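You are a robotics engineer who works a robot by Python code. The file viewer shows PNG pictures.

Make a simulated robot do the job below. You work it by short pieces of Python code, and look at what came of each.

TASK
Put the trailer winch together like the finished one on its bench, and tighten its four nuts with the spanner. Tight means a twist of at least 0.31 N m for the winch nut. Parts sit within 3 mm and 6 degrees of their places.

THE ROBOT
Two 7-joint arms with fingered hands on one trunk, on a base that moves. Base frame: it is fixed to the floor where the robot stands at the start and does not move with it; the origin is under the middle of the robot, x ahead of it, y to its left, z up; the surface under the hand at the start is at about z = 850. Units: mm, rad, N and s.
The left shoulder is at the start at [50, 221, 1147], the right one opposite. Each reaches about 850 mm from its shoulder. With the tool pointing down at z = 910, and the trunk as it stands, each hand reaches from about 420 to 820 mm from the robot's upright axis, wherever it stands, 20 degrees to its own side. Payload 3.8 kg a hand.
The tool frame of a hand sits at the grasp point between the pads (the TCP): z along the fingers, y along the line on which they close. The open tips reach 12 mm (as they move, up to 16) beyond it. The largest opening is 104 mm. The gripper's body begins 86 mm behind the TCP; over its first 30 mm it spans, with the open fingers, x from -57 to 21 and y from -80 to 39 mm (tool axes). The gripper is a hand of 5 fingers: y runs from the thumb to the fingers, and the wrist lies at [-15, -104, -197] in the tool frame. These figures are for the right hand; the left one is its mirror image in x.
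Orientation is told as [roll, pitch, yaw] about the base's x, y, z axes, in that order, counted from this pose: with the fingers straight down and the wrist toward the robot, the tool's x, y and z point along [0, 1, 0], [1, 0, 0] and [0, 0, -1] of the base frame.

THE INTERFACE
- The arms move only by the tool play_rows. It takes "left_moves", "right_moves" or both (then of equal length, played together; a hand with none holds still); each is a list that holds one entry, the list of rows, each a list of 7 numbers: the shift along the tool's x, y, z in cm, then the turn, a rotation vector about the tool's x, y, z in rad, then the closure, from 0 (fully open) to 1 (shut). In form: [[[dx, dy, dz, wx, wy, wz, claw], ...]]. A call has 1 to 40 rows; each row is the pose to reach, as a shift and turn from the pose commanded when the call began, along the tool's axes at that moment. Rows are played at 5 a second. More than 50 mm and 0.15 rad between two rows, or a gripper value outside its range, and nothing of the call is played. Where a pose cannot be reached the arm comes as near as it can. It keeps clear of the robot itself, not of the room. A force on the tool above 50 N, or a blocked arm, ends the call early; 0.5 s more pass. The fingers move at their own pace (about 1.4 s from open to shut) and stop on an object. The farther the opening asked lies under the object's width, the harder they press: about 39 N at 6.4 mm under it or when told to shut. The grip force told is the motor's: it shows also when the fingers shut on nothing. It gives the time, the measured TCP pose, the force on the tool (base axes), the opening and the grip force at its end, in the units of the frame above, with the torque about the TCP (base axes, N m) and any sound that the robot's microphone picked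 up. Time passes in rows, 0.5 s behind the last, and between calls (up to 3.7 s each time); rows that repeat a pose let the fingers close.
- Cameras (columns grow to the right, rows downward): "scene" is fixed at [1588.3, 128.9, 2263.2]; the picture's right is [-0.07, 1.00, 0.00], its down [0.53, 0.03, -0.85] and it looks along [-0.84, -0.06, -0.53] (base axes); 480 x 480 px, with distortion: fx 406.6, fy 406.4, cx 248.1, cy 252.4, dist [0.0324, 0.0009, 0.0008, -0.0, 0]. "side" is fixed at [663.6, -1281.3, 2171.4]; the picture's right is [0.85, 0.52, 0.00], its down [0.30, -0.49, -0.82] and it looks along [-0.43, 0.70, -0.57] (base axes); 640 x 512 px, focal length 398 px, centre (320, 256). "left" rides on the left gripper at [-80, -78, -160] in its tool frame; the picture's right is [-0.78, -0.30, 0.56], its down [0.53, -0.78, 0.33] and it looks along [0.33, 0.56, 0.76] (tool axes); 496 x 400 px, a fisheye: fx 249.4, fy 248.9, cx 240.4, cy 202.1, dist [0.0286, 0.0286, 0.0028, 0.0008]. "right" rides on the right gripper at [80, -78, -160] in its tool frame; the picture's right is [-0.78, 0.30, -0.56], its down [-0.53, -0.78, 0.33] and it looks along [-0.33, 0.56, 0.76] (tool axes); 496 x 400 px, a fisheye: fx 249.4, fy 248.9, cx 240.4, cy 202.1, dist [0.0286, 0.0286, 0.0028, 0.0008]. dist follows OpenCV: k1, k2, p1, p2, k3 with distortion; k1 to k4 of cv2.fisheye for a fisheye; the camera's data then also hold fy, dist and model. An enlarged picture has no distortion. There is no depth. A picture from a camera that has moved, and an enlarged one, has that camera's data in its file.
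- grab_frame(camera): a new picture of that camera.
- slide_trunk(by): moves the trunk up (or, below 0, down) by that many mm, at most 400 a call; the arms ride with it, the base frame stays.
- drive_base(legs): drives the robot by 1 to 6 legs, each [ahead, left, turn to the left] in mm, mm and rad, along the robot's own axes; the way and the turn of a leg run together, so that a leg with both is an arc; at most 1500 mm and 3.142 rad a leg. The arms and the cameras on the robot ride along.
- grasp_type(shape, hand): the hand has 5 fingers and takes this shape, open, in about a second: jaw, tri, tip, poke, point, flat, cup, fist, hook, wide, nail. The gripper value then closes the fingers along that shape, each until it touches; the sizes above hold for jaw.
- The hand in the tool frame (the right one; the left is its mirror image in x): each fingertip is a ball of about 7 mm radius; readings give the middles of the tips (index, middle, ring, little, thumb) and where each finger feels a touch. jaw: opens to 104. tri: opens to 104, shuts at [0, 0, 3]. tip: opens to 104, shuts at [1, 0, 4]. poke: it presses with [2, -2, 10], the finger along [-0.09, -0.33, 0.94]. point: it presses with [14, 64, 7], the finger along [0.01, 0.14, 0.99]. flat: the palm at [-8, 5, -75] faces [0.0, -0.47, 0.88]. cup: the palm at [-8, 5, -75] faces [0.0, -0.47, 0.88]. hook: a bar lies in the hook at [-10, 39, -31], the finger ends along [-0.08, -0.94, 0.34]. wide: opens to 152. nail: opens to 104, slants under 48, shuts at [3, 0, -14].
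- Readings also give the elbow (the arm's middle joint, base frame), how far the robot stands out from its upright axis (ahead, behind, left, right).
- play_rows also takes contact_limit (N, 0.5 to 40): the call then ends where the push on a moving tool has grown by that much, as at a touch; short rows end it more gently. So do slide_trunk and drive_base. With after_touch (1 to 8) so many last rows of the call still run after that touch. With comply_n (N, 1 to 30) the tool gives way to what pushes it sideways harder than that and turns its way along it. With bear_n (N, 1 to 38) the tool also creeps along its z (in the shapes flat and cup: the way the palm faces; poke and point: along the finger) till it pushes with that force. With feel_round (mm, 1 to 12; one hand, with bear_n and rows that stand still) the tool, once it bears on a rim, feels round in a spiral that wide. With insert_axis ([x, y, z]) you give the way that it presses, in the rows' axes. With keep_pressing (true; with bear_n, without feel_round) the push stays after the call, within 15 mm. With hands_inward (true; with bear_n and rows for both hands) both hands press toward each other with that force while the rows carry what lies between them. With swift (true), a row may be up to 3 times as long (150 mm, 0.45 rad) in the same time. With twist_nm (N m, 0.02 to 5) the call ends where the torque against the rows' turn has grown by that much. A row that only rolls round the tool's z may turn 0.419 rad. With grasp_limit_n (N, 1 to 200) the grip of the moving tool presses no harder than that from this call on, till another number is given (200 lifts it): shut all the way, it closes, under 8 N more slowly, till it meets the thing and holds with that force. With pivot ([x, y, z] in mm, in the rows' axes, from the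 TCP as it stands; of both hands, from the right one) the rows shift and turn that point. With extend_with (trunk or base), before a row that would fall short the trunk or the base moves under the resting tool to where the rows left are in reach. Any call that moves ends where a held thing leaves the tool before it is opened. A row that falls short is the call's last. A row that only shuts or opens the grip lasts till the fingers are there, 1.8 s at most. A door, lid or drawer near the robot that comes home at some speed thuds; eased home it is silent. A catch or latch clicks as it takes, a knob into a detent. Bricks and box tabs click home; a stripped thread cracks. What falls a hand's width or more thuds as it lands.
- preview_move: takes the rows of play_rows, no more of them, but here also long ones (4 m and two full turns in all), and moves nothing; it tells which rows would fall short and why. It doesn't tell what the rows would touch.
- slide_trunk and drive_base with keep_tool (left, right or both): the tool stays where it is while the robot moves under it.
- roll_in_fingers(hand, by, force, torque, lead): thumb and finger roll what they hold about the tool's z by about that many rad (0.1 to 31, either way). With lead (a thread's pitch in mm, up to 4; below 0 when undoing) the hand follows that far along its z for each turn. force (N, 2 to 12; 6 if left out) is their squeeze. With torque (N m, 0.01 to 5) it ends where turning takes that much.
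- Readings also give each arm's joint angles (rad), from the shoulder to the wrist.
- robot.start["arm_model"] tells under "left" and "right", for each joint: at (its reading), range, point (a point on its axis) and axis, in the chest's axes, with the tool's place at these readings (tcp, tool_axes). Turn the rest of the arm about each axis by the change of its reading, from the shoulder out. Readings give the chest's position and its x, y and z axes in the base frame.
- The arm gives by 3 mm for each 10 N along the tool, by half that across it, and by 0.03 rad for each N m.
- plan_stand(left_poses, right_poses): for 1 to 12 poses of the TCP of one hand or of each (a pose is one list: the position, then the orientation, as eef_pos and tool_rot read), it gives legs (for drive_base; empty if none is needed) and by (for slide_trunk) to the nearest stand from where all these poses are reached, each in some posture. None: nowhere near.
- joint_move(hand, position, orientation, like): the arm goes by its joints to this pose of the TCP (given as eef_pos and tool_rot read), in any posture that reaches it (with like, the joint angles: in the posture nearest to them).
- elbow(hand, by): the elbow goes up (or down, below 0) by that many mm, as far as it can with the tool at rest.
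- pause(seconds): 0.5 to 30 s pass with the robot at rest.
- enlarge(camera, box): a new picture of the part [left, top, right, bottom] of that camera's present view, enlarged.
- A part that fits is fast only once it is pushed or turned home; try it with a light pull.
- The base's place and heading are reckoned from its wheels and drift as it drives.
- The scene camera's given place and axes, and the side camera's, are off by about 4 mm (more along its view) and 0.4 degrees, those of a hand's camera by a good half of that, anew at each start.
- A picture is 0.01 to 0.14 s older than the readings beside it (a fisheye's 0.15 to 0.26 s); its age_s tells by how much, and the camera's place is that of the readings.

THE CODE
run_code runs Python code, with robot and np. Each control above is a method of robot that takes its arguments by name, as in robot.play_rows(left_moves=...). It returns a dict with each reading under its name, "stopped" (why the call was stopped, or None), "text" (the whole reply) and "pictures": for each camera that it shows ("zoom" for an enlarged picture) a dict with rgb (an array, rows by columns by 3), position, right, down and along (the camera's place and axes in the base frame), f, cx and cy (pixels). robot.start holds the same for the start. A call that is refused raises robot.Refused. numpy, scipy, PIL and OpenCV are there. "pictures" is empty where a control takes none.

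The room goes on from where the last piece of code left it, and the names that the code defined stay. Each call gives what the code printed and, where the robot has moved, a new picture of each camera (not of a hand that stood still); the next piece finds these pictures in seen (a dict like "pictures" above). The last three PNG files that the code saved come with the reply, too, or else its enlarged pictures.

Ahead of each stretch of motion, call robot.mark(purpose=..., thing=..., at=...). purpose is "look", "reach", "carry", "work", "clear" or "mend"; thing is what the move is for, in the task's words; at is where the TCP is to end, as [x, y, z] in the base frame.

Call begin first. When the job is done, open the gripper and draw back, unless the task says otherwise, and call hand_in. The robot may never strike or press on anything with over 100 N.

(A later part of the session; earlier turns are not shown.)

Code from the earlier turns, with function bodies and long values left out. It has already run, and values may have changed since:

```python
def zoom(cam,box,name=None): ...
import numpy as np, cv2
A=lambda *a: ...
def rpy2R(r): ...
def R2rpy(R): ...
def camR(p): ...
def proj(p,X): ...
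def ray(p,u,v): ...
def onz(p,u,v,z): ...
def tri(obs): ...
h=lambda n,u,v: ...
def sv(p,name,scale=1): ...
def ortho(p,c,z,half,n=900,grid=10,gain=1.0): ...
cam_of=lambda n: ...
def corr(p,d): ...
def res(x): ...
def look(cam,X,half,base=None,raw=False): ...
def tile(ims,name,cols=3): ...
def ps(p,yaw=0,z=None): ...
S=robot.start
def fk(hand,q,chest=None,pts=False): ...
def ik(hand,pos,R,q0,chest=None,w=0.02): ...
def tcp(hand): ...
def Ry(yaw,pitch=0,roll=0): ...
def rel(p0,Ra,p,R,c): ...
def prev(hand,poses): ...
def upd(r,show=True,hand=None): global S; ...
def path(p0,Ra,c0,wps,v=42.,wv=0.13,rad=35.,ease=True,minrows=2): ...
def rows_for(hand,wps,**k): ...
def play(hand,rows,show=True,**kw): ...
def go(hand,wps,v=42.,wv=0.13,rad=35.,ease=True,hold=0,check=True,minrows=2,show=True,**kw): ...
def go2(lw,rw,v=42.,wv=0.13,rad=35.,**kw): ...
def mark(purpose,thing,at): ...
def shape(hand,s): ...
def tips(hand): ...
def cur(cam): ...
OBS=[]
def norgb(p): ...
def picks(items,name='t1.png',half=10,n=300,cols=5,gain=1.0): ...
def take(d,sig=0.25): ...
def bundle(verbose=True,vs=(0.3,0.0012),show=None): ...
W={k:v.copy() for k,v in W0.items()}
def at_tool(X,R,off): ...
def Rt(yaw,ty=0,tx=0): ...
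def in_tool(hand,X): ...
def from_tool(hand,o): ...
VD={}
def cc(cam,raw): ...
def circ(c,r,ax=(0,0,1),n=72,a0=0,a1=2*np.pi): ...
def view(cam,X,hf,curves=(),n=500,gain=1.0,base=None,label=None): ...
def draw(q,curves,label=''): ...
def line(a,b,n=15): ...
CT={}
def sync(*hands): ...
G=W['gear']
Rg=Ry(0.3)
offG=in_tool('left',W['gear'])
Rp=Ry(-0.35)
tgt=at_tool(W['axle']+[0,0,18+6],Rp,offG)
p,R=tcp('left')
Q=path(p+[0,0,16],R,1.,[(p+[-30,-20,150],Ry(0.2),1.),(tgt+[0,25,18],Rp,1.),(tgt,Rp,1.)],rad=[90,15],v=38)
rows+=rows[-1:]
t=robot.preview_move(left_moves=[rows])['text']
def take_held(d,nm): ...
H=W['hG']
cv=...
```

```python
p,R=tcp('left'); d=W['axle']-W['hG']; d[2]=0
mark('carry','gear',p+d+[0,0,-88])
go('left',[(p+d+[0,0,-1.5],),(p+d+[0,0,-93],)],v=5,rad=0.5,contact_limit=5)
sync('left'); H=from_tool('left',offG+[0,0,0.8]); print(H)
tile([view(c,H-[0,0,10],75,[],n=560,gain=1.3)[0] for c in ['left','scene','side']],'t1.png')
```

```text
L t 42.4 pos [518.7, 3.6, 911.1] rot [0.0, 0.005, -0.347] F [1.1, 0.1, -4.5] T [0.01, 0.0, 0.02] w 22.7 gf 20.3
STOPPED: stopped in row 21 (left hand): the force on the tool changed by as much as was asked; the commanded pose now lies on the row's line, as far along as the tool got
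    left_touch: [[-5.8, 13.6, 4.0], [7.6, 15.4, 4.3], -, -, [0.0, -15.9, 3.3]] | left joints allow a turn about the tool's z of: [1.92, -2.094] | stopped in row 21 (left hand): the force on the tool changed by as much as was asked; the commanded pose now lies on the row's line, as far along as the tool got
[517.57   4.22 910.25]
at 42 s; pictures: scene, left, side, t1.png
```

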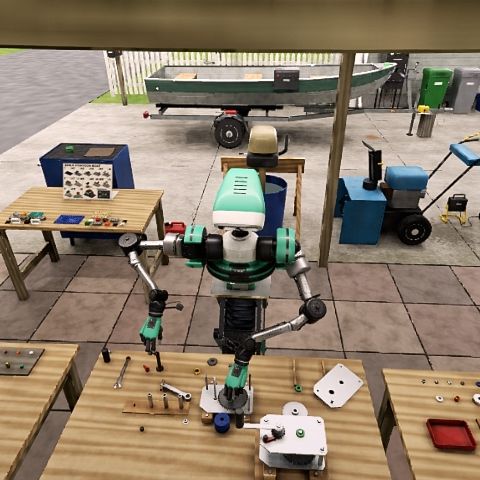

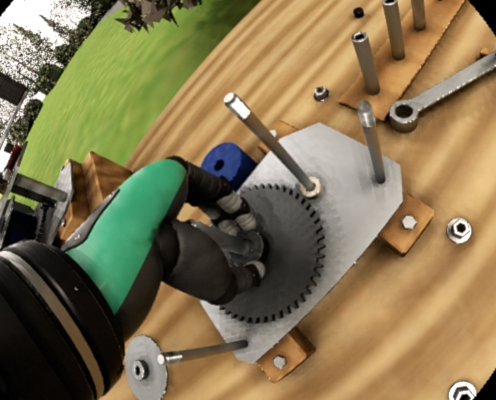

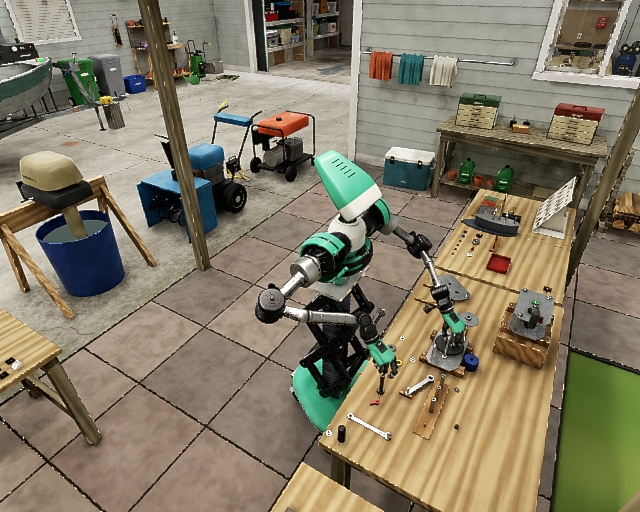

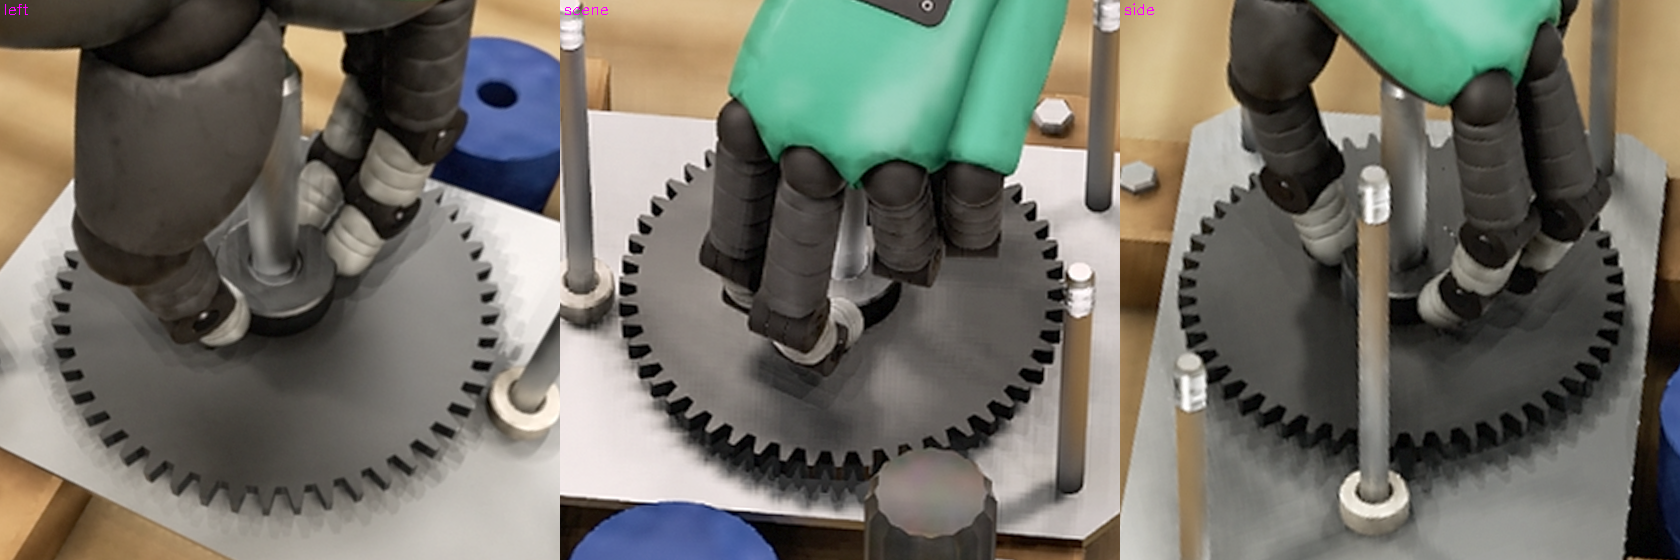

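```python
Fa=W['Faxle']; print(Fa)
tile([view('left',Fa+[0,-20,-40],70,[],n=800,gain=2.0)[0]],'t1.png')
for y in (-0.8,-1.0,-1.2): print(ik('left',W['drum']-[0,0,6],Ry(y),A(S['left_joint angles'])))
print(W['drum'])
```

```text
[ 775.59  247.89 1072.69]
(array([ 1.14,  0.11, -1.3 ,  0.76,  1.25, -0.75, -0.24]), np.float64(0.00519170859325703), np.float64(2.1985328963334953e-05), array([1.83, 0.51, 1.26, 0.73, 1.62, 1.26, 2.76]))
(array([ 1.17,  0.04, -1.27,  0.58,  1.5 , -0.8 , -0.67]), np.float64(0.01662293577289664), np.float64(7.476903789133658e-05), array([1.8 , 0.44, 1.29, 0.54, 1.37, 1.2 , 2.33]))
(array([ 1.22, -0.13, -1.19,  0.22,  1.68, -0.92, -1.13]), np.float64(2.6165830770733494), np.float64(0.012679869406705629), array([1.75, 0.27, 1.37, 0.18, 1.19, 1.09, 1.87]))
[619.36 -27.97 894.7 ]
at 42 s; pictures: t1.png
```

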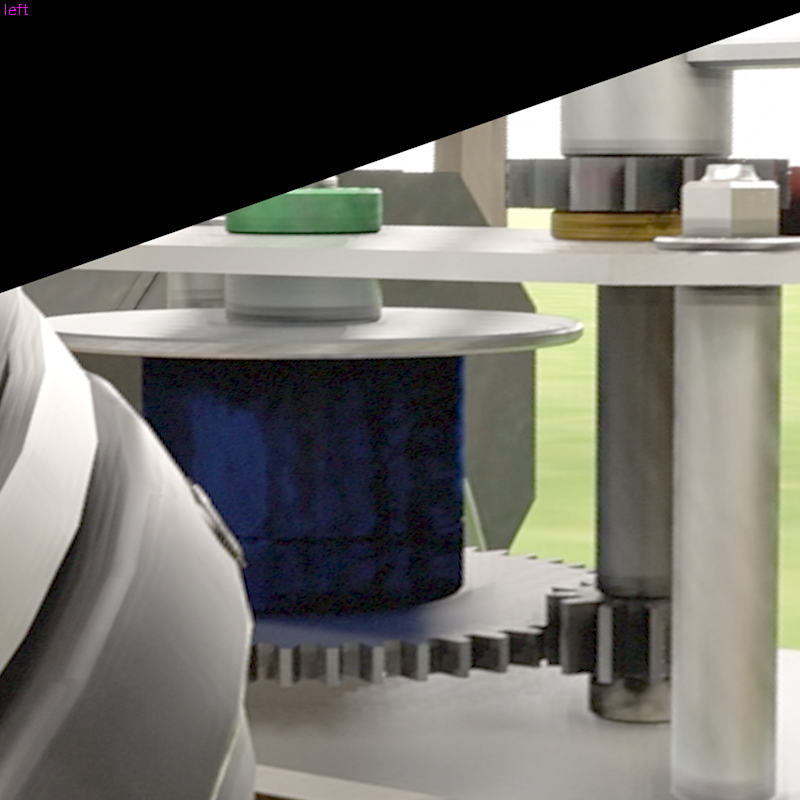

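```python
p,R=tcp('left'); Dm=W['drum']; Rg=Ry(-0.95)
mark('clear','gear',p+[0,0,95])
play('left',[[0,0,0,0,0,0,0.55]],show=False)
mark('reach','drum',Dm+[0,0,-4])
go('left',[(p+[0,0,100],R,0.5),([Dm[0],Dm[1],1010],Rg,0.3),([Dm[0],Dm[1],925],Rg,0.3)],rad=[22,35],hold=1)
sync('left')
W['gseat']=A(W['axle'][0],W['axle'][1],909.6)
picks([('left','drum',12),('scene','drum',12),('side','drum',12),('scene','gseat',22),('side','gseat',22),('left','axle'),('left','pin'),('left','b3'),('left','nutC'),('left','sp1')],gain=1.3)
print(S['left_fingertips'],S['left_joint angles'])
```

```text
L t 46.9 pos [622.1, -29.8, 925.5] rot [0.002, -0.002, -0.953] F [0.4, 0.1, 0.4] T [0.0, 0.01, 0.02] w 72.9 gf 0.0
    left joints allow a turn about the tool's z of: [0.175, -1.571]
sync: moved [-1.38 -0.04 -2.3 ]
[[-8.8, 42.8, 3.8], [8.6, 43.1, 3.8], [25.4, -6.7, -54.4], [35.5, -7.6, -62.2], [-0.5, -43.9, 3.4]] [1.119, 0.087, -1.075, 0.757, 1.218, -0.909, -0.49]
at 47 s; pictures: scene, left, side, t1.png
```

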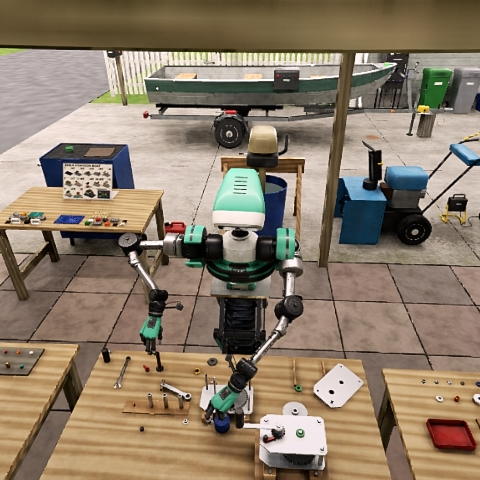

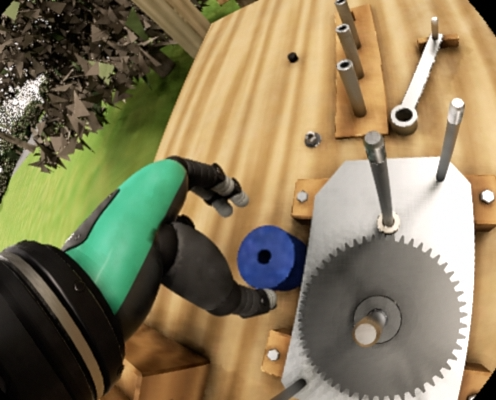

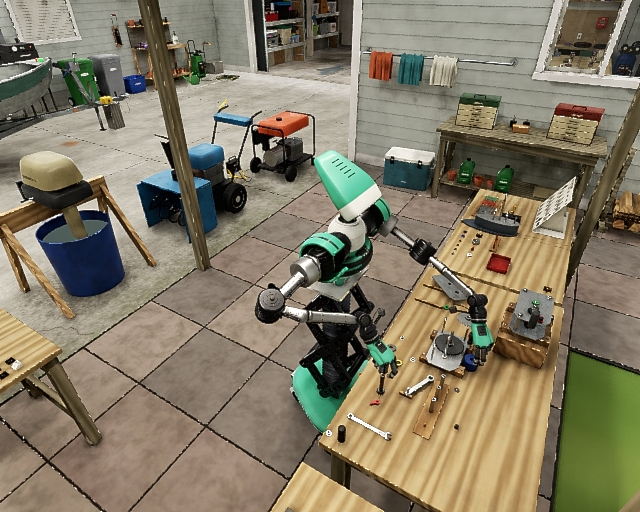

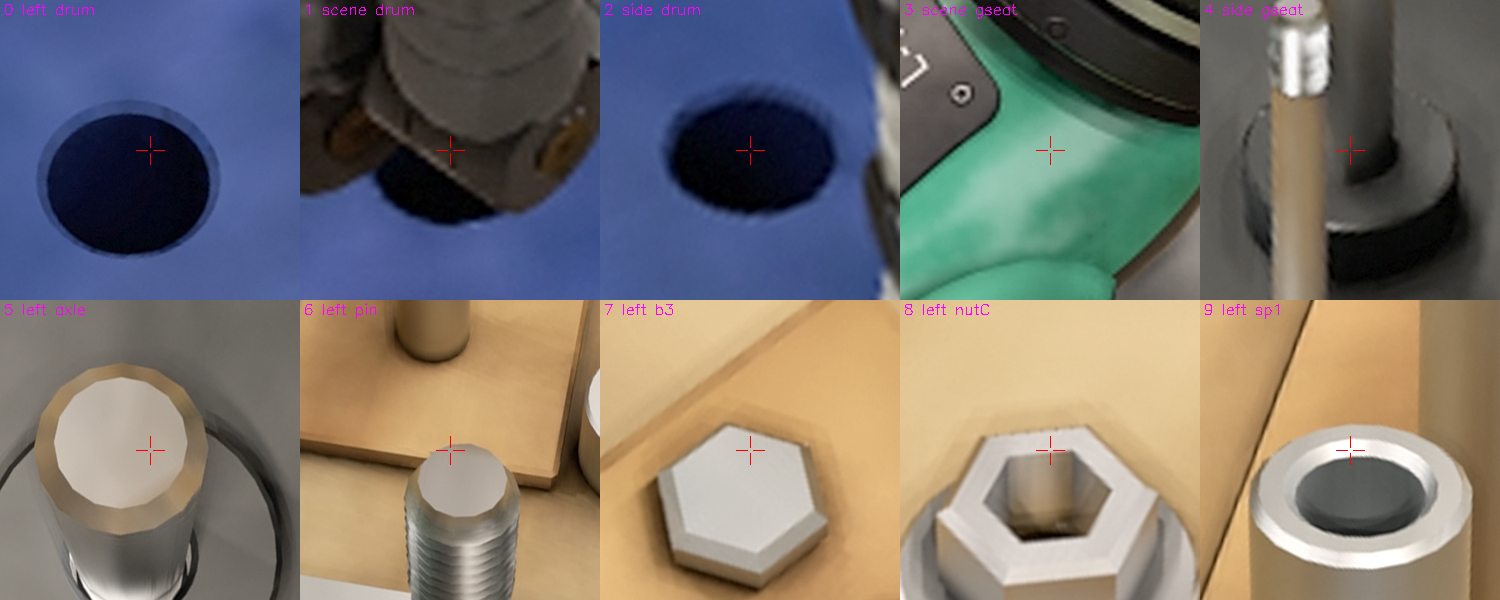

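```python
take({0:(128,179),2:(750,149),5:(121,442),6:(462,480),7:(742,488),8:(1048,496),9:(1361,487)})
s_=open('geo.py').read().replace("vs=(0.35,0.002)","vs=(0.7,0.002)"); open('geo.py','w').write(s_)
i0=s_.index('def bundle'); i1=s_.index('FIX={}'); exec(s_[i0:i1])
def sync(*hands):
    for hd in hands or ('left','right'):
        c=cur(hd); key=(hd,tuple(np.round(c['position'],1))); fixed=key in VD
        c=corr(c,VD.get(key,np.zeros(6)))
        U=np.linalg.svd(np.linalg.solve(camR(c),CT[hd][1])); Rr=U[0]@U[2]
        pp=c['position']-Rr@CT[hd][0]; rr=R2rpy(Rr)
        if fixed: print('sync',hd,'by landmarks, shift',pp-A(S[hd+'_eef_pos']))
        else: pp=(pp+A(S[hd+'_eef_pos']))/2; rr=(rr+A(S[hd+'_tool_rot']))/2
        S[hd+'_eef_pos']=[round(float(v),2) for v in pp]; S[hd+'_tool_rot']=[round(float(v),4) for v in rr]
bundle(show=['drum','axle','pin','sNL','sFL','sNR'])
sync('left'); print(S['left_eef_pos'],S['left_tool_rot'])
Dm=W['drum']; Rg=Ry(-0.95); tgt=at_tool([Dm[0],Dm[1],Dm[2]-6],Rg,[0,-0.5,0])
mark('reach','drum',tgt)
go('left',[(tgt+[0,0,22],Rg,0.32),(tgt,Rg,0.32)],v=12,rad=5,contact_limit=4)
```

```text
scene [-2.39  2.82  5.91] [ 0.2  -0.4  -0.12]
side [ 1.2   0.82 -5.98] [-0.01  0.24 -0.12]
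left [ 0.11  0.78 -2.2 ] [-0.01 -0.08  0.12]
right [-0.4   0.52 -4.14] [ 0.1  -0.08  0.25]
rms mm 0.31 worst [('side', 'axle', np.float64(1.2)), ('side', 'sFL', np.float64(1.2)), ('scene', 'pP', np.float64(0.9)), ('left', 'sFL', np.float64(0.9))] view shifts 1.52 0.0029
drum [619.52 -27.66 894.49]
axle [518.     5.3  973.53]
pin [ 518.66  -65.48 1005.47]
sNL [469.28  69.89 973.69]
sFL [565.38  70.79 973.36]
sNR [ 477.04 -105.19  973.34]
sync left by landmarks, shift [ 0.93 -1.39  0.78]
[621.65, -31.23, 923.98] [-0.0015, -0.0045, -0.9524]
L t 48.8 pos [619.4, -25.7, 889.4] rot [0.002, -0.002, -0.953] F [-0.7, 0.3, -0.4] T [-0.02, -0.01, 0.01] w 71.6 gf 0.1
    left joints allow a turn about the tool's z of: [0.175, -1.571]
at 49 s; pictures: scene, left, side
```

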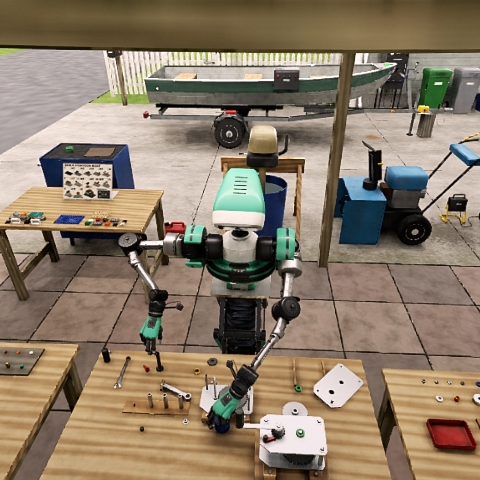

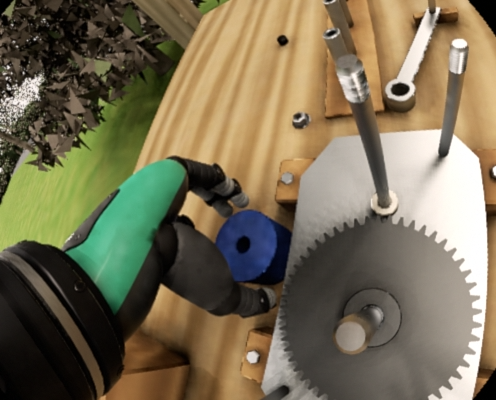

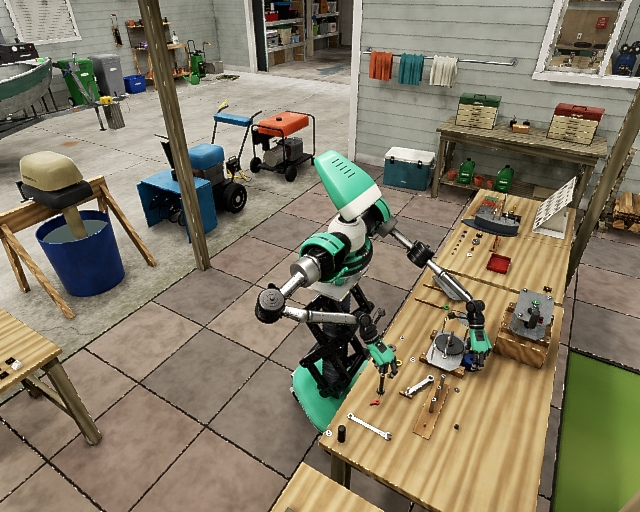

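```python
play('left',[[0,0,0,0,0,0,1.0]]*2,grasp_limit_n=12)
sync('left'); offD=A(0,-0.5,in_tool('left',W['drum'])[2]); print(offD,S['left_fingertips'])
Rp=Ry(-0.5); tgt=at_tool(W['axle']+[0,0,45+6],Rp,offD)
mark('carry','drum',tgt+[0,0,-80])
p,R=tcp('left')
go('left',[(p+[1,0,140],R),(tgt+[0,0,10],Rp),(tgt,Rp)],rad=[25,6],v=36,hold=1)
sync('left'); W['held']=from_tool('left',offD)
picks([('left','held',20),('scene','held',20),('side','held',20),('left','sNL'),('left','nutB'),('left','pin'),('left','b1'),('left','sNR'),('left','b2'),('left','sp1')],gain=1.3)
```

```text
L t 50.3 pos [618.9, -25.8, 888.9] rot [0.002, -0.002, -0.953] F [-1.1, -0.2, 0.0] T [0.04, 0.0, 0.07] w 51.4 gf 11.6
    left_mean force: [0.0, -0.13, 0.27] | left_touch: [[-6.7, 28.5, 3.9], [7.8, 28.1, 4.1], -, -, [0.0, -29.2, 2.4]] | right_mean force: [0.11, 0.2, 0.25] | left joints allow a turn about the tool's z of: [0.175, -1.571]
[ 0.   -0.5  -5.21] [[-8.8, 33.5, 4.0], [8.4, 33.0, 4.0], [24.8, -7.5, -59.3], [36.6, -8.1, -65.7], [0.1, -33.7, 3.0]]
L t 53.0 pos [518.3, 5.2, 1020.4] rot [0.002, 0.004, -0.499] F [0.6, 0.3, -0.8] T [-0.04, 0.04, 0.0] w 50.7 gf 12.4
    left_touch: [[-7.1, 28.2, 4.7], [8.0, 28.5, 4.2], -, -, [0.5, -28.1, 3.2]] | left joints allow a turn about the tool's z of: [1.92, -2.443]
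at 53 s; pictures: scene, left, side, t1.png
```

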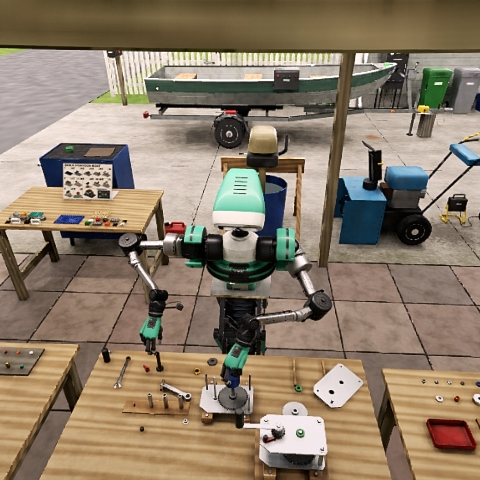

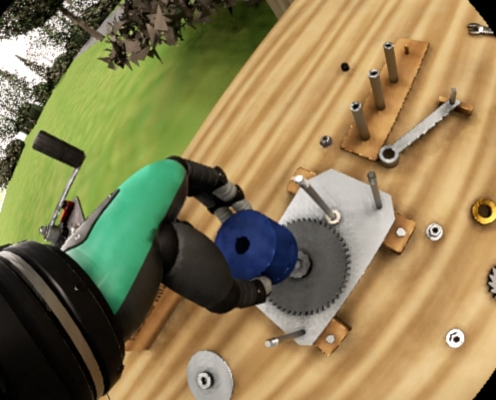

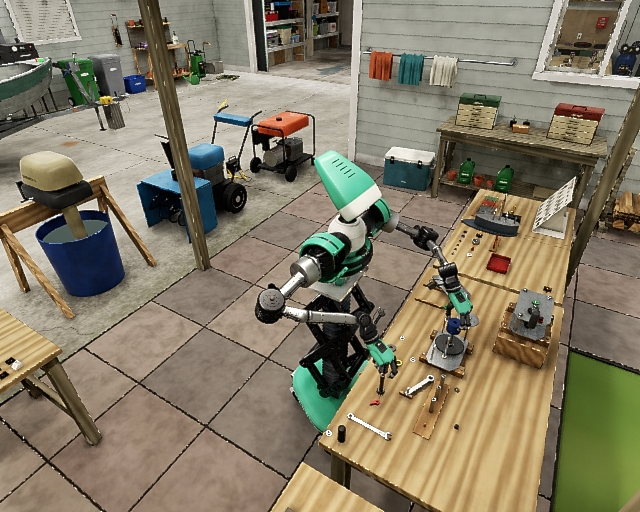

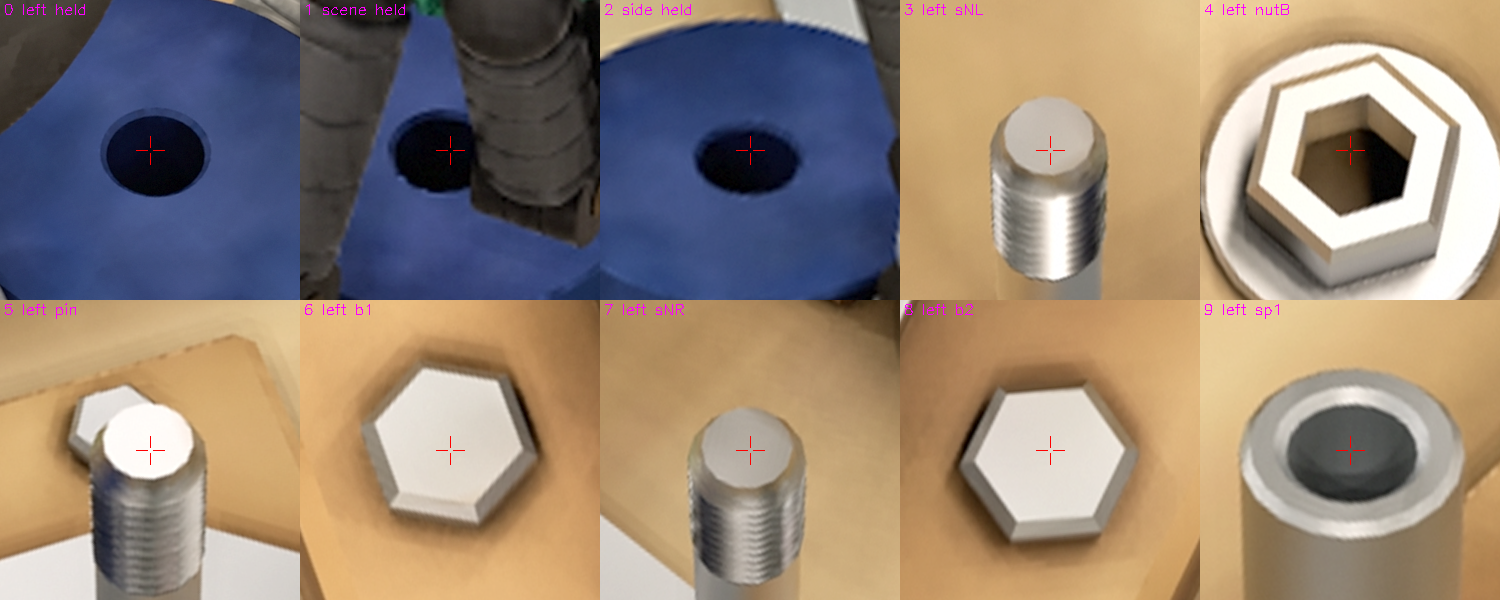

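```python
take_held({0:(155,153),1:(440,150),2:(748,157),3:(1049,136),4:(1355,155),5:(148,441),6:(448,435),7:(746,447),8:(1047,455),9:(1352,447)},'hD')
bundle(False); H=W['hD']; print(H,W['axle'])
cv=[np.vstack([circ(H-[0,0,0.5],29,n=60),circ(H-[0,0,44.5],29,n=60)]),np.vstack([circ(W['axle']-[0,0,z],6,n=16) for z in (0,40,64)]+[circ(W['axle']-[0,0,64],16,n=36)])]
tile([view(c,H-[0,0,45],65,cv,n=560,gain=1.3)[0] for c in ['left','scene','side']],'t1.png')
```

```text
[ 517.79    4.01 1024.83] [517.99   5.24 973.55]
at 53 s; pictures: t1.png
```

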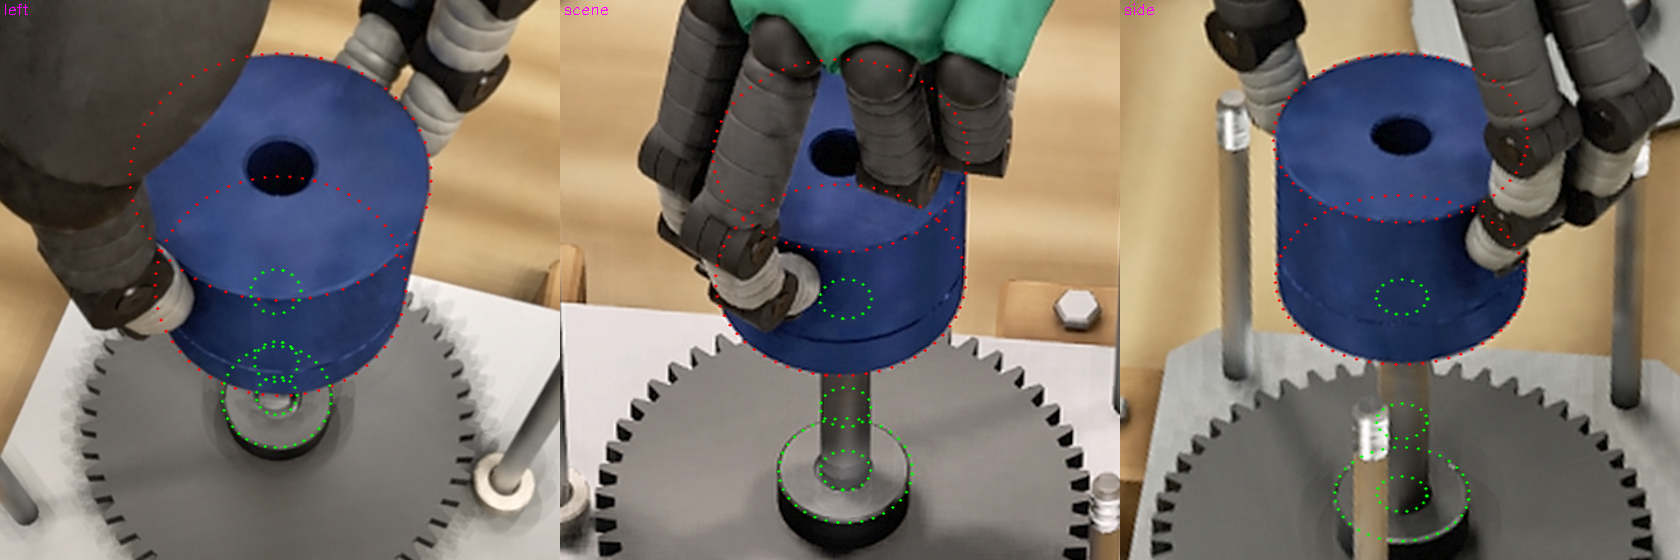

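```python
p,R=tcp('left'); d=W['axle']-W['hD']; d[2]=0; z0=p[2]
mark('carry','drum',p+d+[0,0,-82])
go('left',[(p+d+[0,0,-3],),(p+d+[0,0,-86],)],v=5,rad=1,contact_limit=4)
print('down',z0-S['left_eef_pos'][2])
H=A(W['axle'][0],W['axle'][1],942.6)
cv=[np.vstack([circ(H-[0,0,0.5],29,n=60),circ(H-[0,0,44.5],29,n=60)])]
tile([view(c,H-[0,0,20],55,cv,n=500,gain=1.3)[0] for c in ['left','scene','side']],'t1.png')
```

```text
L t 57.7 pos [518.3, 5.2, 938.2] rot [0.002, 0.004, -0.499] F [0.3, 0.4, -1.2] T [-0.02, -0.02, -0.02] w 50.4 gf 11.8
STOPPED: stopped in row 20 (left hand): the force on the tool changed by as much as was asked; the commanded pose now lies on the row's line, as far along as the tool got
    left_touch: [[-8.1, 27.7, 4.0], [8.2, 28.3, 3.6], -, -, [-0.5, -29.3, 3.0]] | left joints allow a turn about the tool's z of: [1.745, -2.269] | stopped in row 20 (left hand): the force on the tool changed by as much as was asked; the commanded pose now lies on the row's line, as far along as the tool got
down 82.07999999999993
at 58 s; pictures: scene, left, side, t1.png
```

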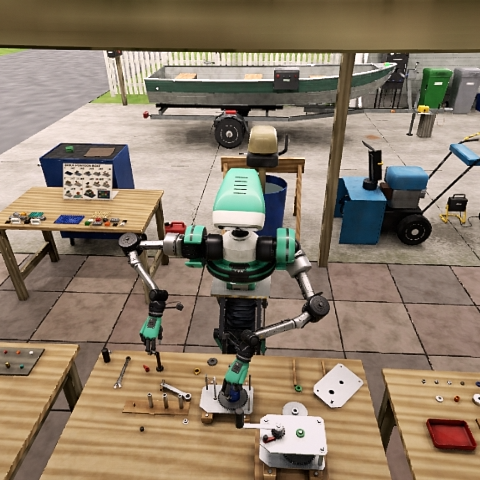

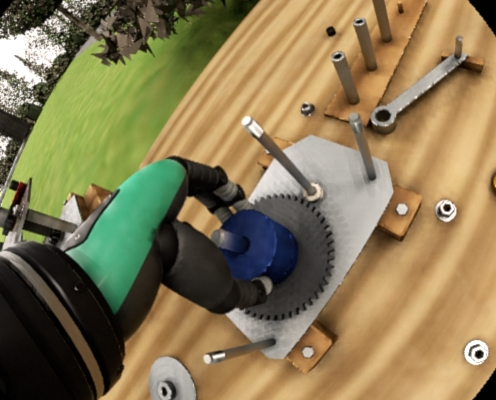

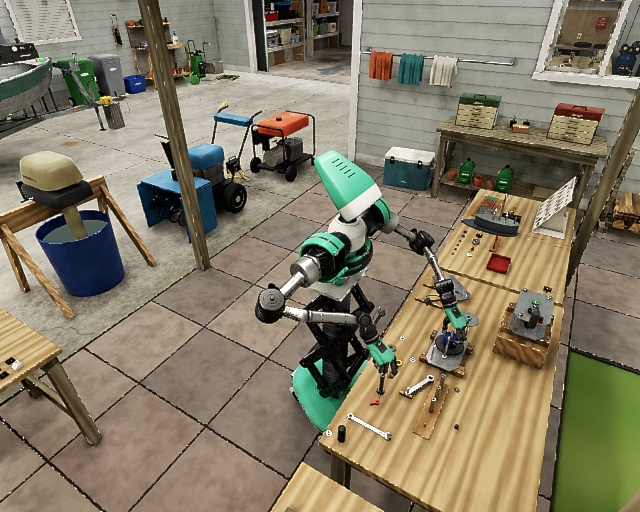

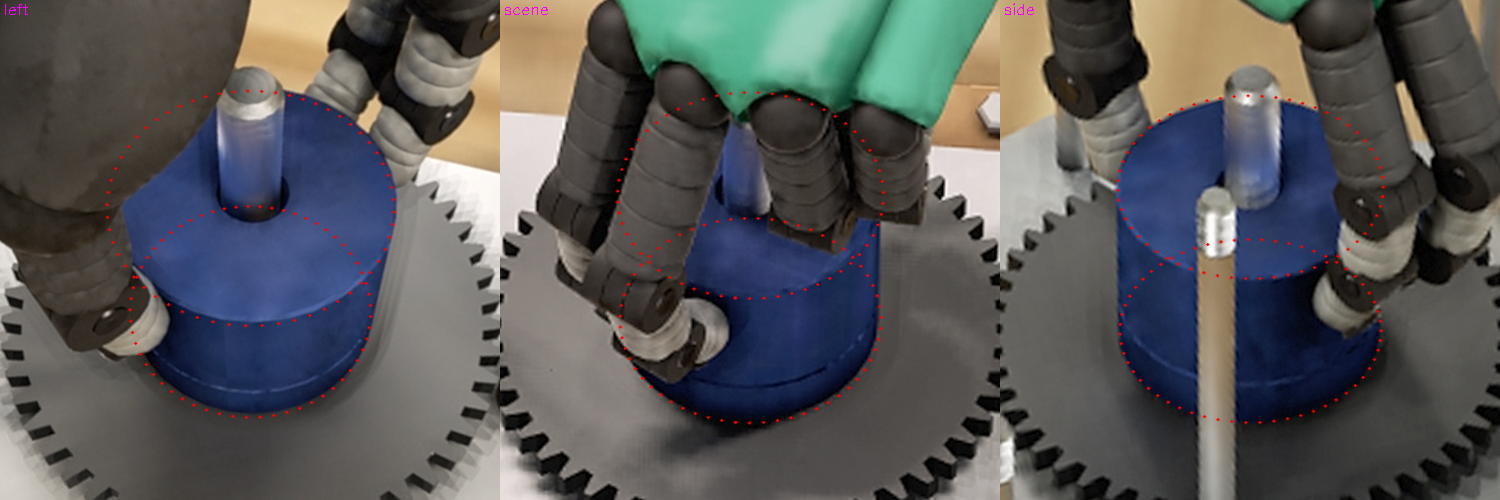

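```python
p,R=tcp('left'); F=W['flange']; Pi=W['pinion']; sync('right')
mark('clear','drum',p+[0,0,70])
play('left',[[0,0,0,0,0,0,0.33]],show=False)
Rg=Ry(-0.2); tgt=at_tool([Pi[0],Pi[1],Pi[2]-8],Rg,[-0.4,1.0,0])
mark('reach','pinion',tgt)
go2([(p+[0,0,72],R,0.35),([F[0]-10,F[1]-40,1000],Ry(-0.1),0.5),([F[0],F[1],895],Ry(0),0.55)],[(tgt+[0,0,25],Rg,0.65),(tgt,Rg,0.7)],rad=[25,50])
sync()
W['pinionb']=A(Pi[0],Pi[1],861.7)
picks([('left','flange',18),('right','pinion',14),('scene','pinion',14),('side','pinion',14),('right','pawl',12)],gain=1.3)
tile([ortho(look('right',W['pinionb'],25),W['pinionb'],861.7,20,n=500,grid=5,gain=2),ortho(look('side',W['pinb']+[0,12,14],35),W['pinb']+[0,8,0],897.6,20,n=500,grid=5,gain=2),ortho(look('scene',W['pinb']+[0,12,14],35),W['pinb']+[0,8,0],897.6,20,n=500,grid=5,gain=2)],'t2.png')
```

```text
L t 62.0 pos [541.3, 255.5, 895.1] rot [0.001, -0.001, 0.001] F [0.2, 0.1, -0.1] T [-0.05, 0.01, -0.03] w 47.0 gf 0.1
R t 62.0 pos [354.0, -333.3, 942.7] rot [-0.002, -0.003, -0.194] F [0.2, -0.2, 0.3] T [0.06, 0.0, -0.02] w 30.8 gf 0.0
    left joints allow a turn about the tool's z of: [1.92, -2.269] | right joints allow a turn about the tool's z of: [5.411, -0.524]
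at 62 s; pictures: scene, right, left, side, t1.png, t2.png
```

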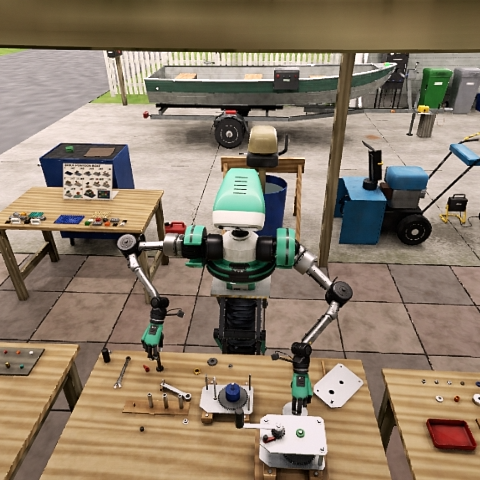

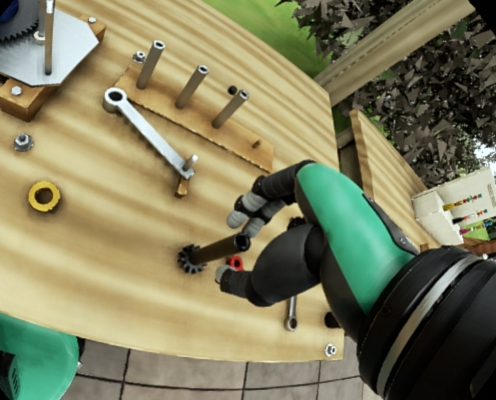

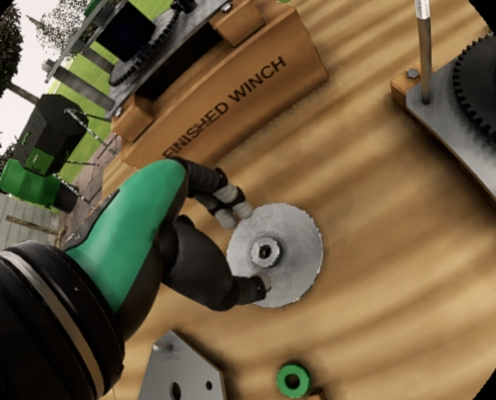

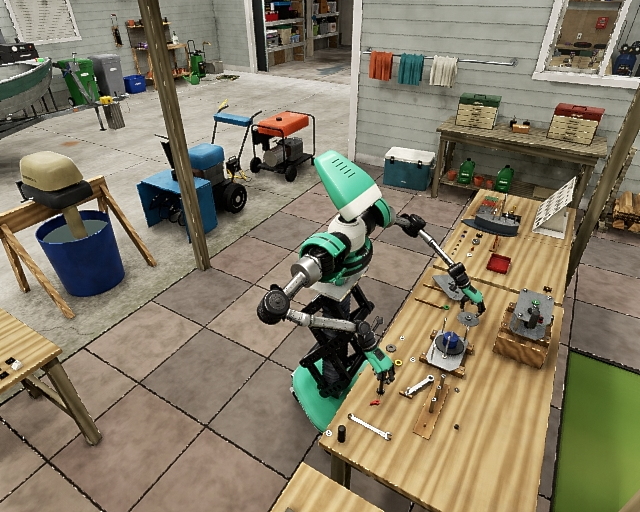

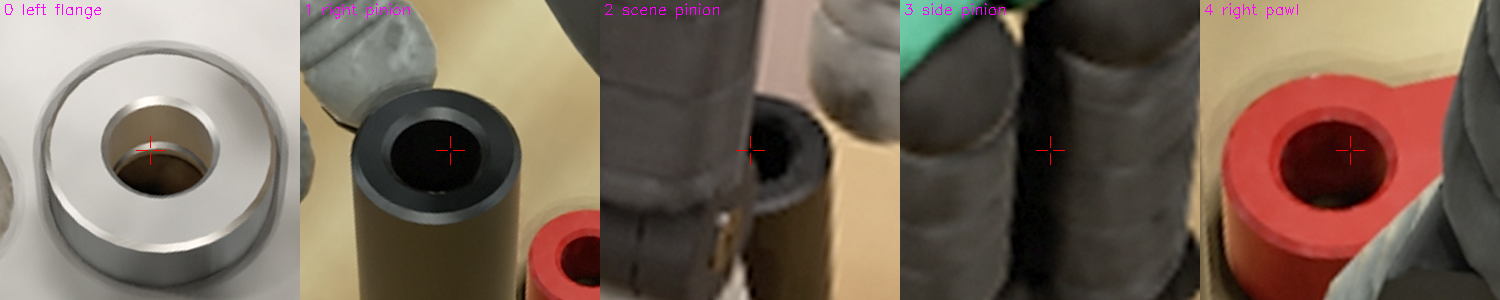

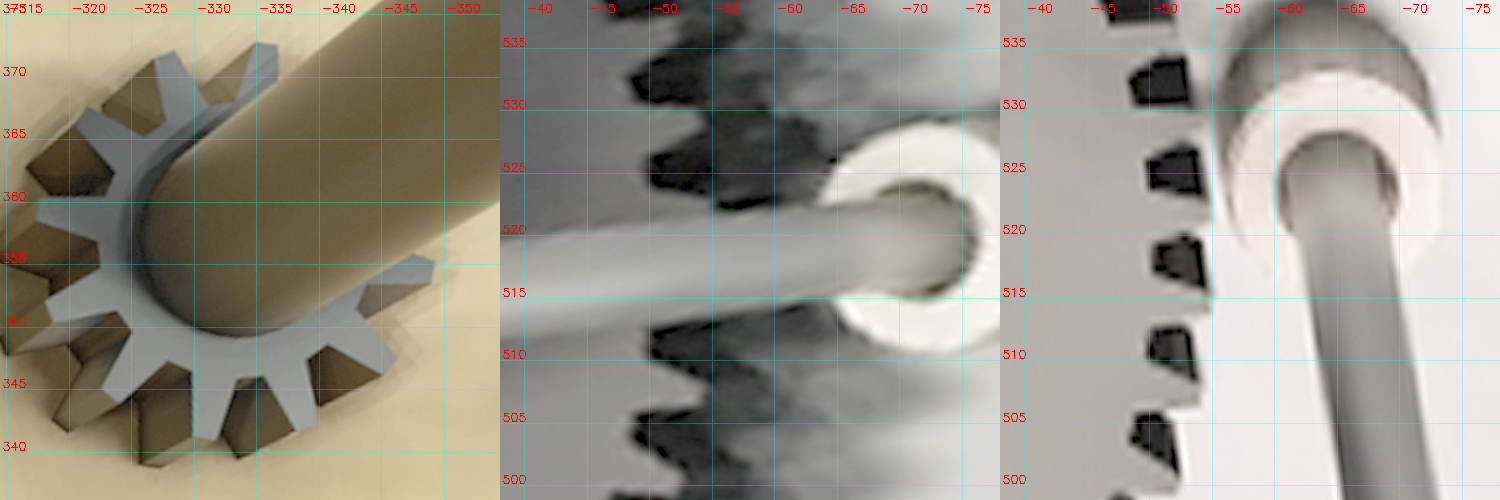

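```python
take({0:(161,147),1:(436,153),4:(1332,159)})
picks([('right',k) for k in ['sp1','sp2','sp3','nutB','b2']]+[('right','ybush',18),('left','gbush',18),('left','b4'),('left','pC'),('left','pP')])
```

```text
at 62 s; pictures: t1.png
```

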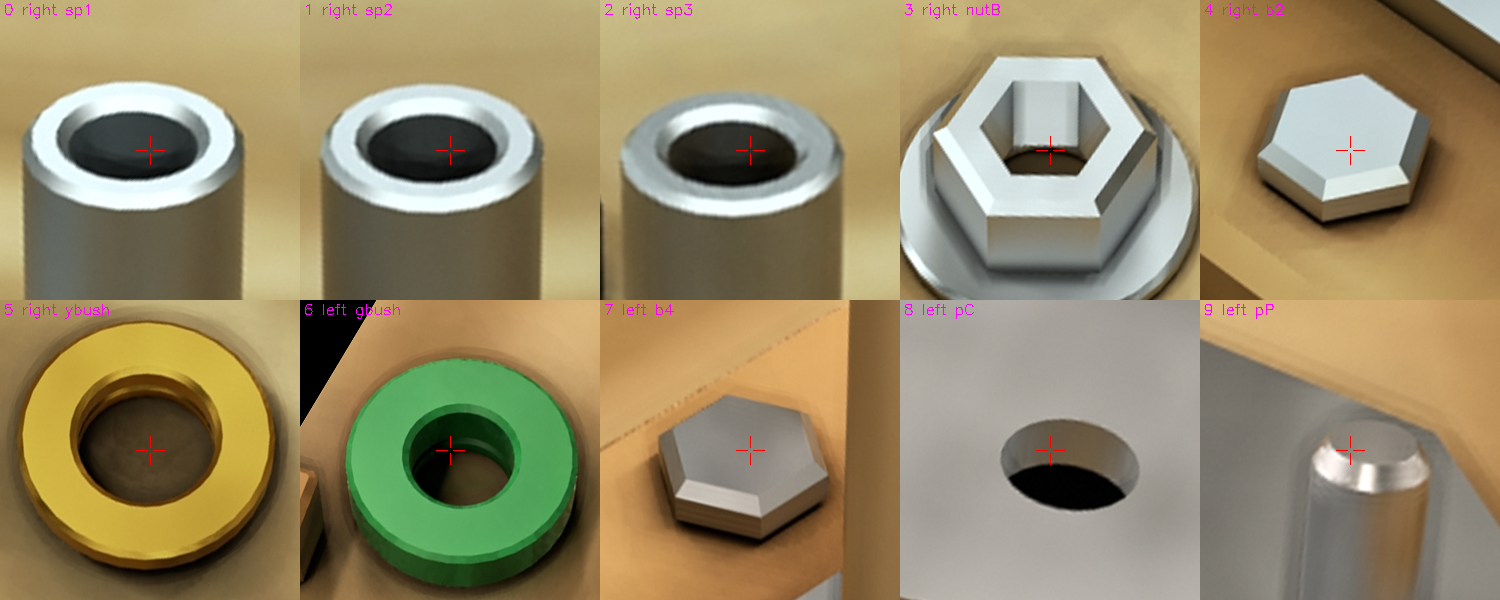

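```python
take({0:(133,138),1:(432,140),2:(732,146),3:(1045,128),4:(1344,127),5:(146,440),6:(462,456),7:(742,442),8:(1070,465),9:(1372,442)})
bundle(False); sync()
Pi=W['pinion']; print(Pi,in_tool('right',Pi))
p,R=tcp('right'); tgt=at_tool([Pi[0],Pi[1],Pi[2]-8],R,[-0.4,1.0,0])
mark('reach','pinion',tgt)
r0=rel(p,R,tgt,R,0.74); r1=r0[:6]+[1.0]
play('right',[r0,r1,r1],grasp_limit_n=10); print(S['right_fingertips'])
sync('right'); offP=A(-0.4,1.0,in_tool('right',Pi)[2]); print(offP,in_tool('right',Pi))
cv=[np.vstack([circ(Pi-[0,0,z],8,n=24) for z in (0.7,45,89.5)])]
tile([view(c,Pi-[0,0,45],65,cv,n=500,gain=1.3)[0] for c in ['right','scene','side']],'t1.png')
```

```text
sync left by landmarks, shift [-0.3   0.09 -0.81]
sync right by landmarks, shift [-0.45 -0.69  0.29]
[ 356.31 -334.31  951.46] [ 0.07  2.61 -8.21]
R t 63.9 pos [355.8, -333.1, 943.8] rot [-0.002, -0.003, -0.194] F [-0.4, 0.3, -0.1] T [-0.01, -0.03, -0.01] w 8.8 gf 6.9
    left_mean force: [-0.02, 0.1, -0.18] | right_mean force: [0.26, 0.21, 0.6] | right_touch: [[4.8, 6.7, 3.9], [-5.9, 6.9, 3.0], -, -, [-1.3, -7.2, 2.8]] | right joints allow a turn about the tool's z of: [5.411, -0.524]
[[9.2, 8.5, 3.6], [-8.8, 10.8, 3.9], [-24.7, -7.0, -58.4], [-35.2, -7.4, -64.9], [0.2, -13.3, 3.1]]
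[-0.4   1.   -7.87] [-0.89  1.04 -7.87]
at 64 s; pictures: scene, right, side, t1.png
```

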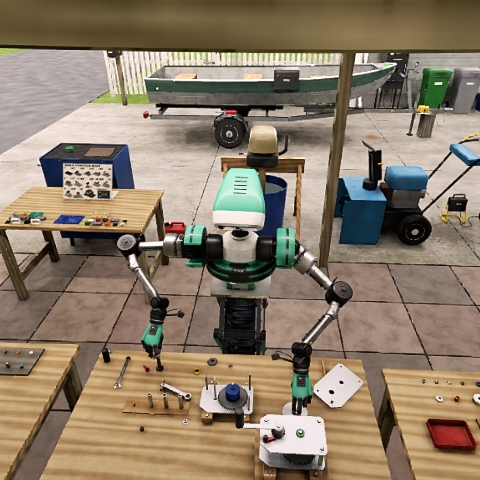

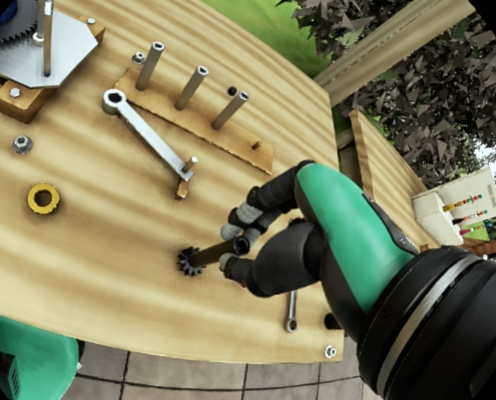

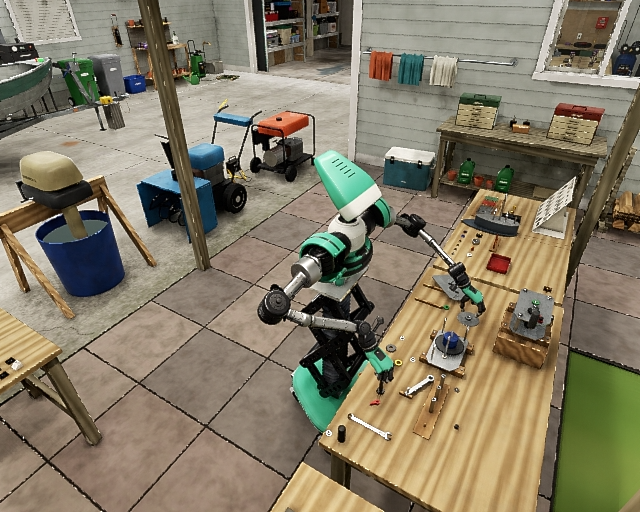

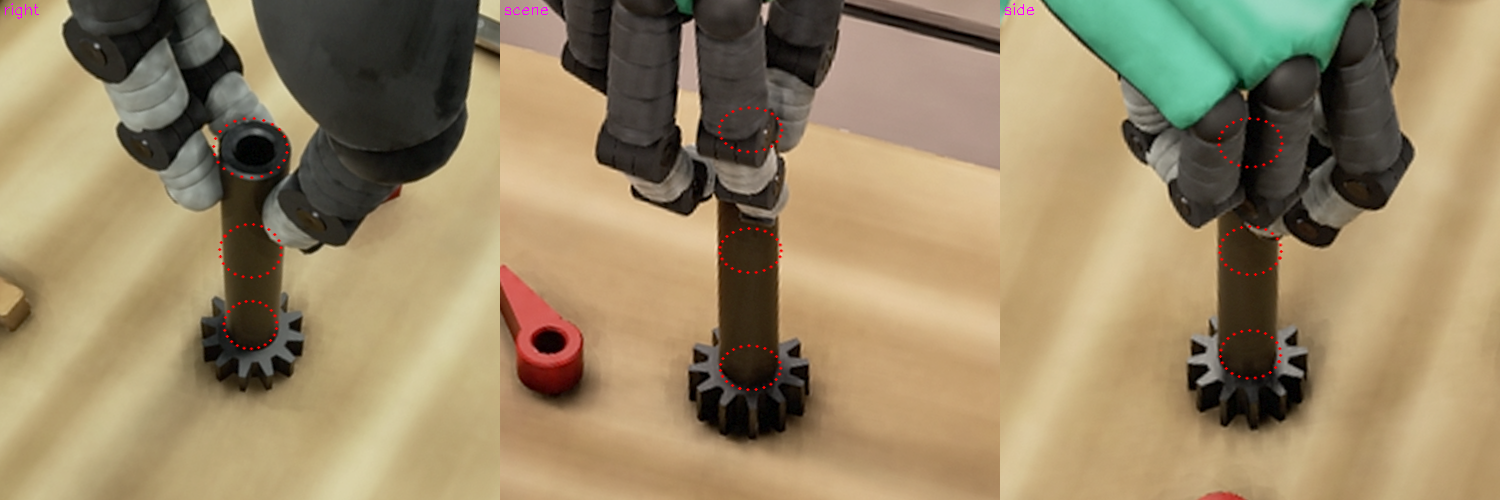

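```python
Rp=Ry(-0.01); tgt=at_tool(W['pin']+[0,0,101.8+7],Rp,offP)
mark('carry','pinion',tgt+[0,0,-120])
p,R=tcp('right')
go('right',[(p+[0,0,165],R),(tgt+[0,0,12],Rp),(tgt,Rp)],rad=[90,8],v=36,hold=2)
sync('right'); W['held']=from_tool('right',offP); H=W['held']; print(S['right_fingertips'])
cv=[np.vstack([circ(H-[0,0,z],8,n=24) for z in (0.7,89.8)]+[circ(H-[0,0,z],16,n=48) for z in (89.8,101.8)]),np.vstack([circ(W['pin']-[0,0,z],4,n=16) for z in (2,30)])]
V3=[view(c,H-[0,0,65],75,cv,n=620,gain=1.5) for c in ['right','scene','side']]
tile([v[0] for v in V3],'t2.png')
picks([('right','held',12),('right','sNL'),('right','sFL'),('right','axle'),('right','sNR'),('right','b1'),('right','b2'),('right','b3'),('right','nutB'),('left','pin')],gain=1.3)
```

```text
R t 67.6 pos [520.2, -64.5, 1106.7] rot [0.0, -0.002, -0.016] F [0.0, 0.5, -1.0] T [0.01, 0.02, -0.02] w 6.4 gf 9.8
    left_mean force: [-0.07, -0.55, -0.26] | right_mean force: [0.27, -0.35, -1.67] | right_touch: [[4.9, 6.8, 3.4], [-5.9, 7.0, 3.5], -, -, [-0.8, -7.0, 2.9]] | right joints allow a turn about the tool's z of: [2.269, -0.698]
[[9.4, 7.7, 4.3], [-9.7, 11.4, 3.0], [-24.0, -3.2, -66.4], [-36.5, -6.5, -71.3], [-0.1, -12.4, 3.0]]
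left pin not in view
at 68 s; pictures: scene, right, side, t2.png, t1.png
```

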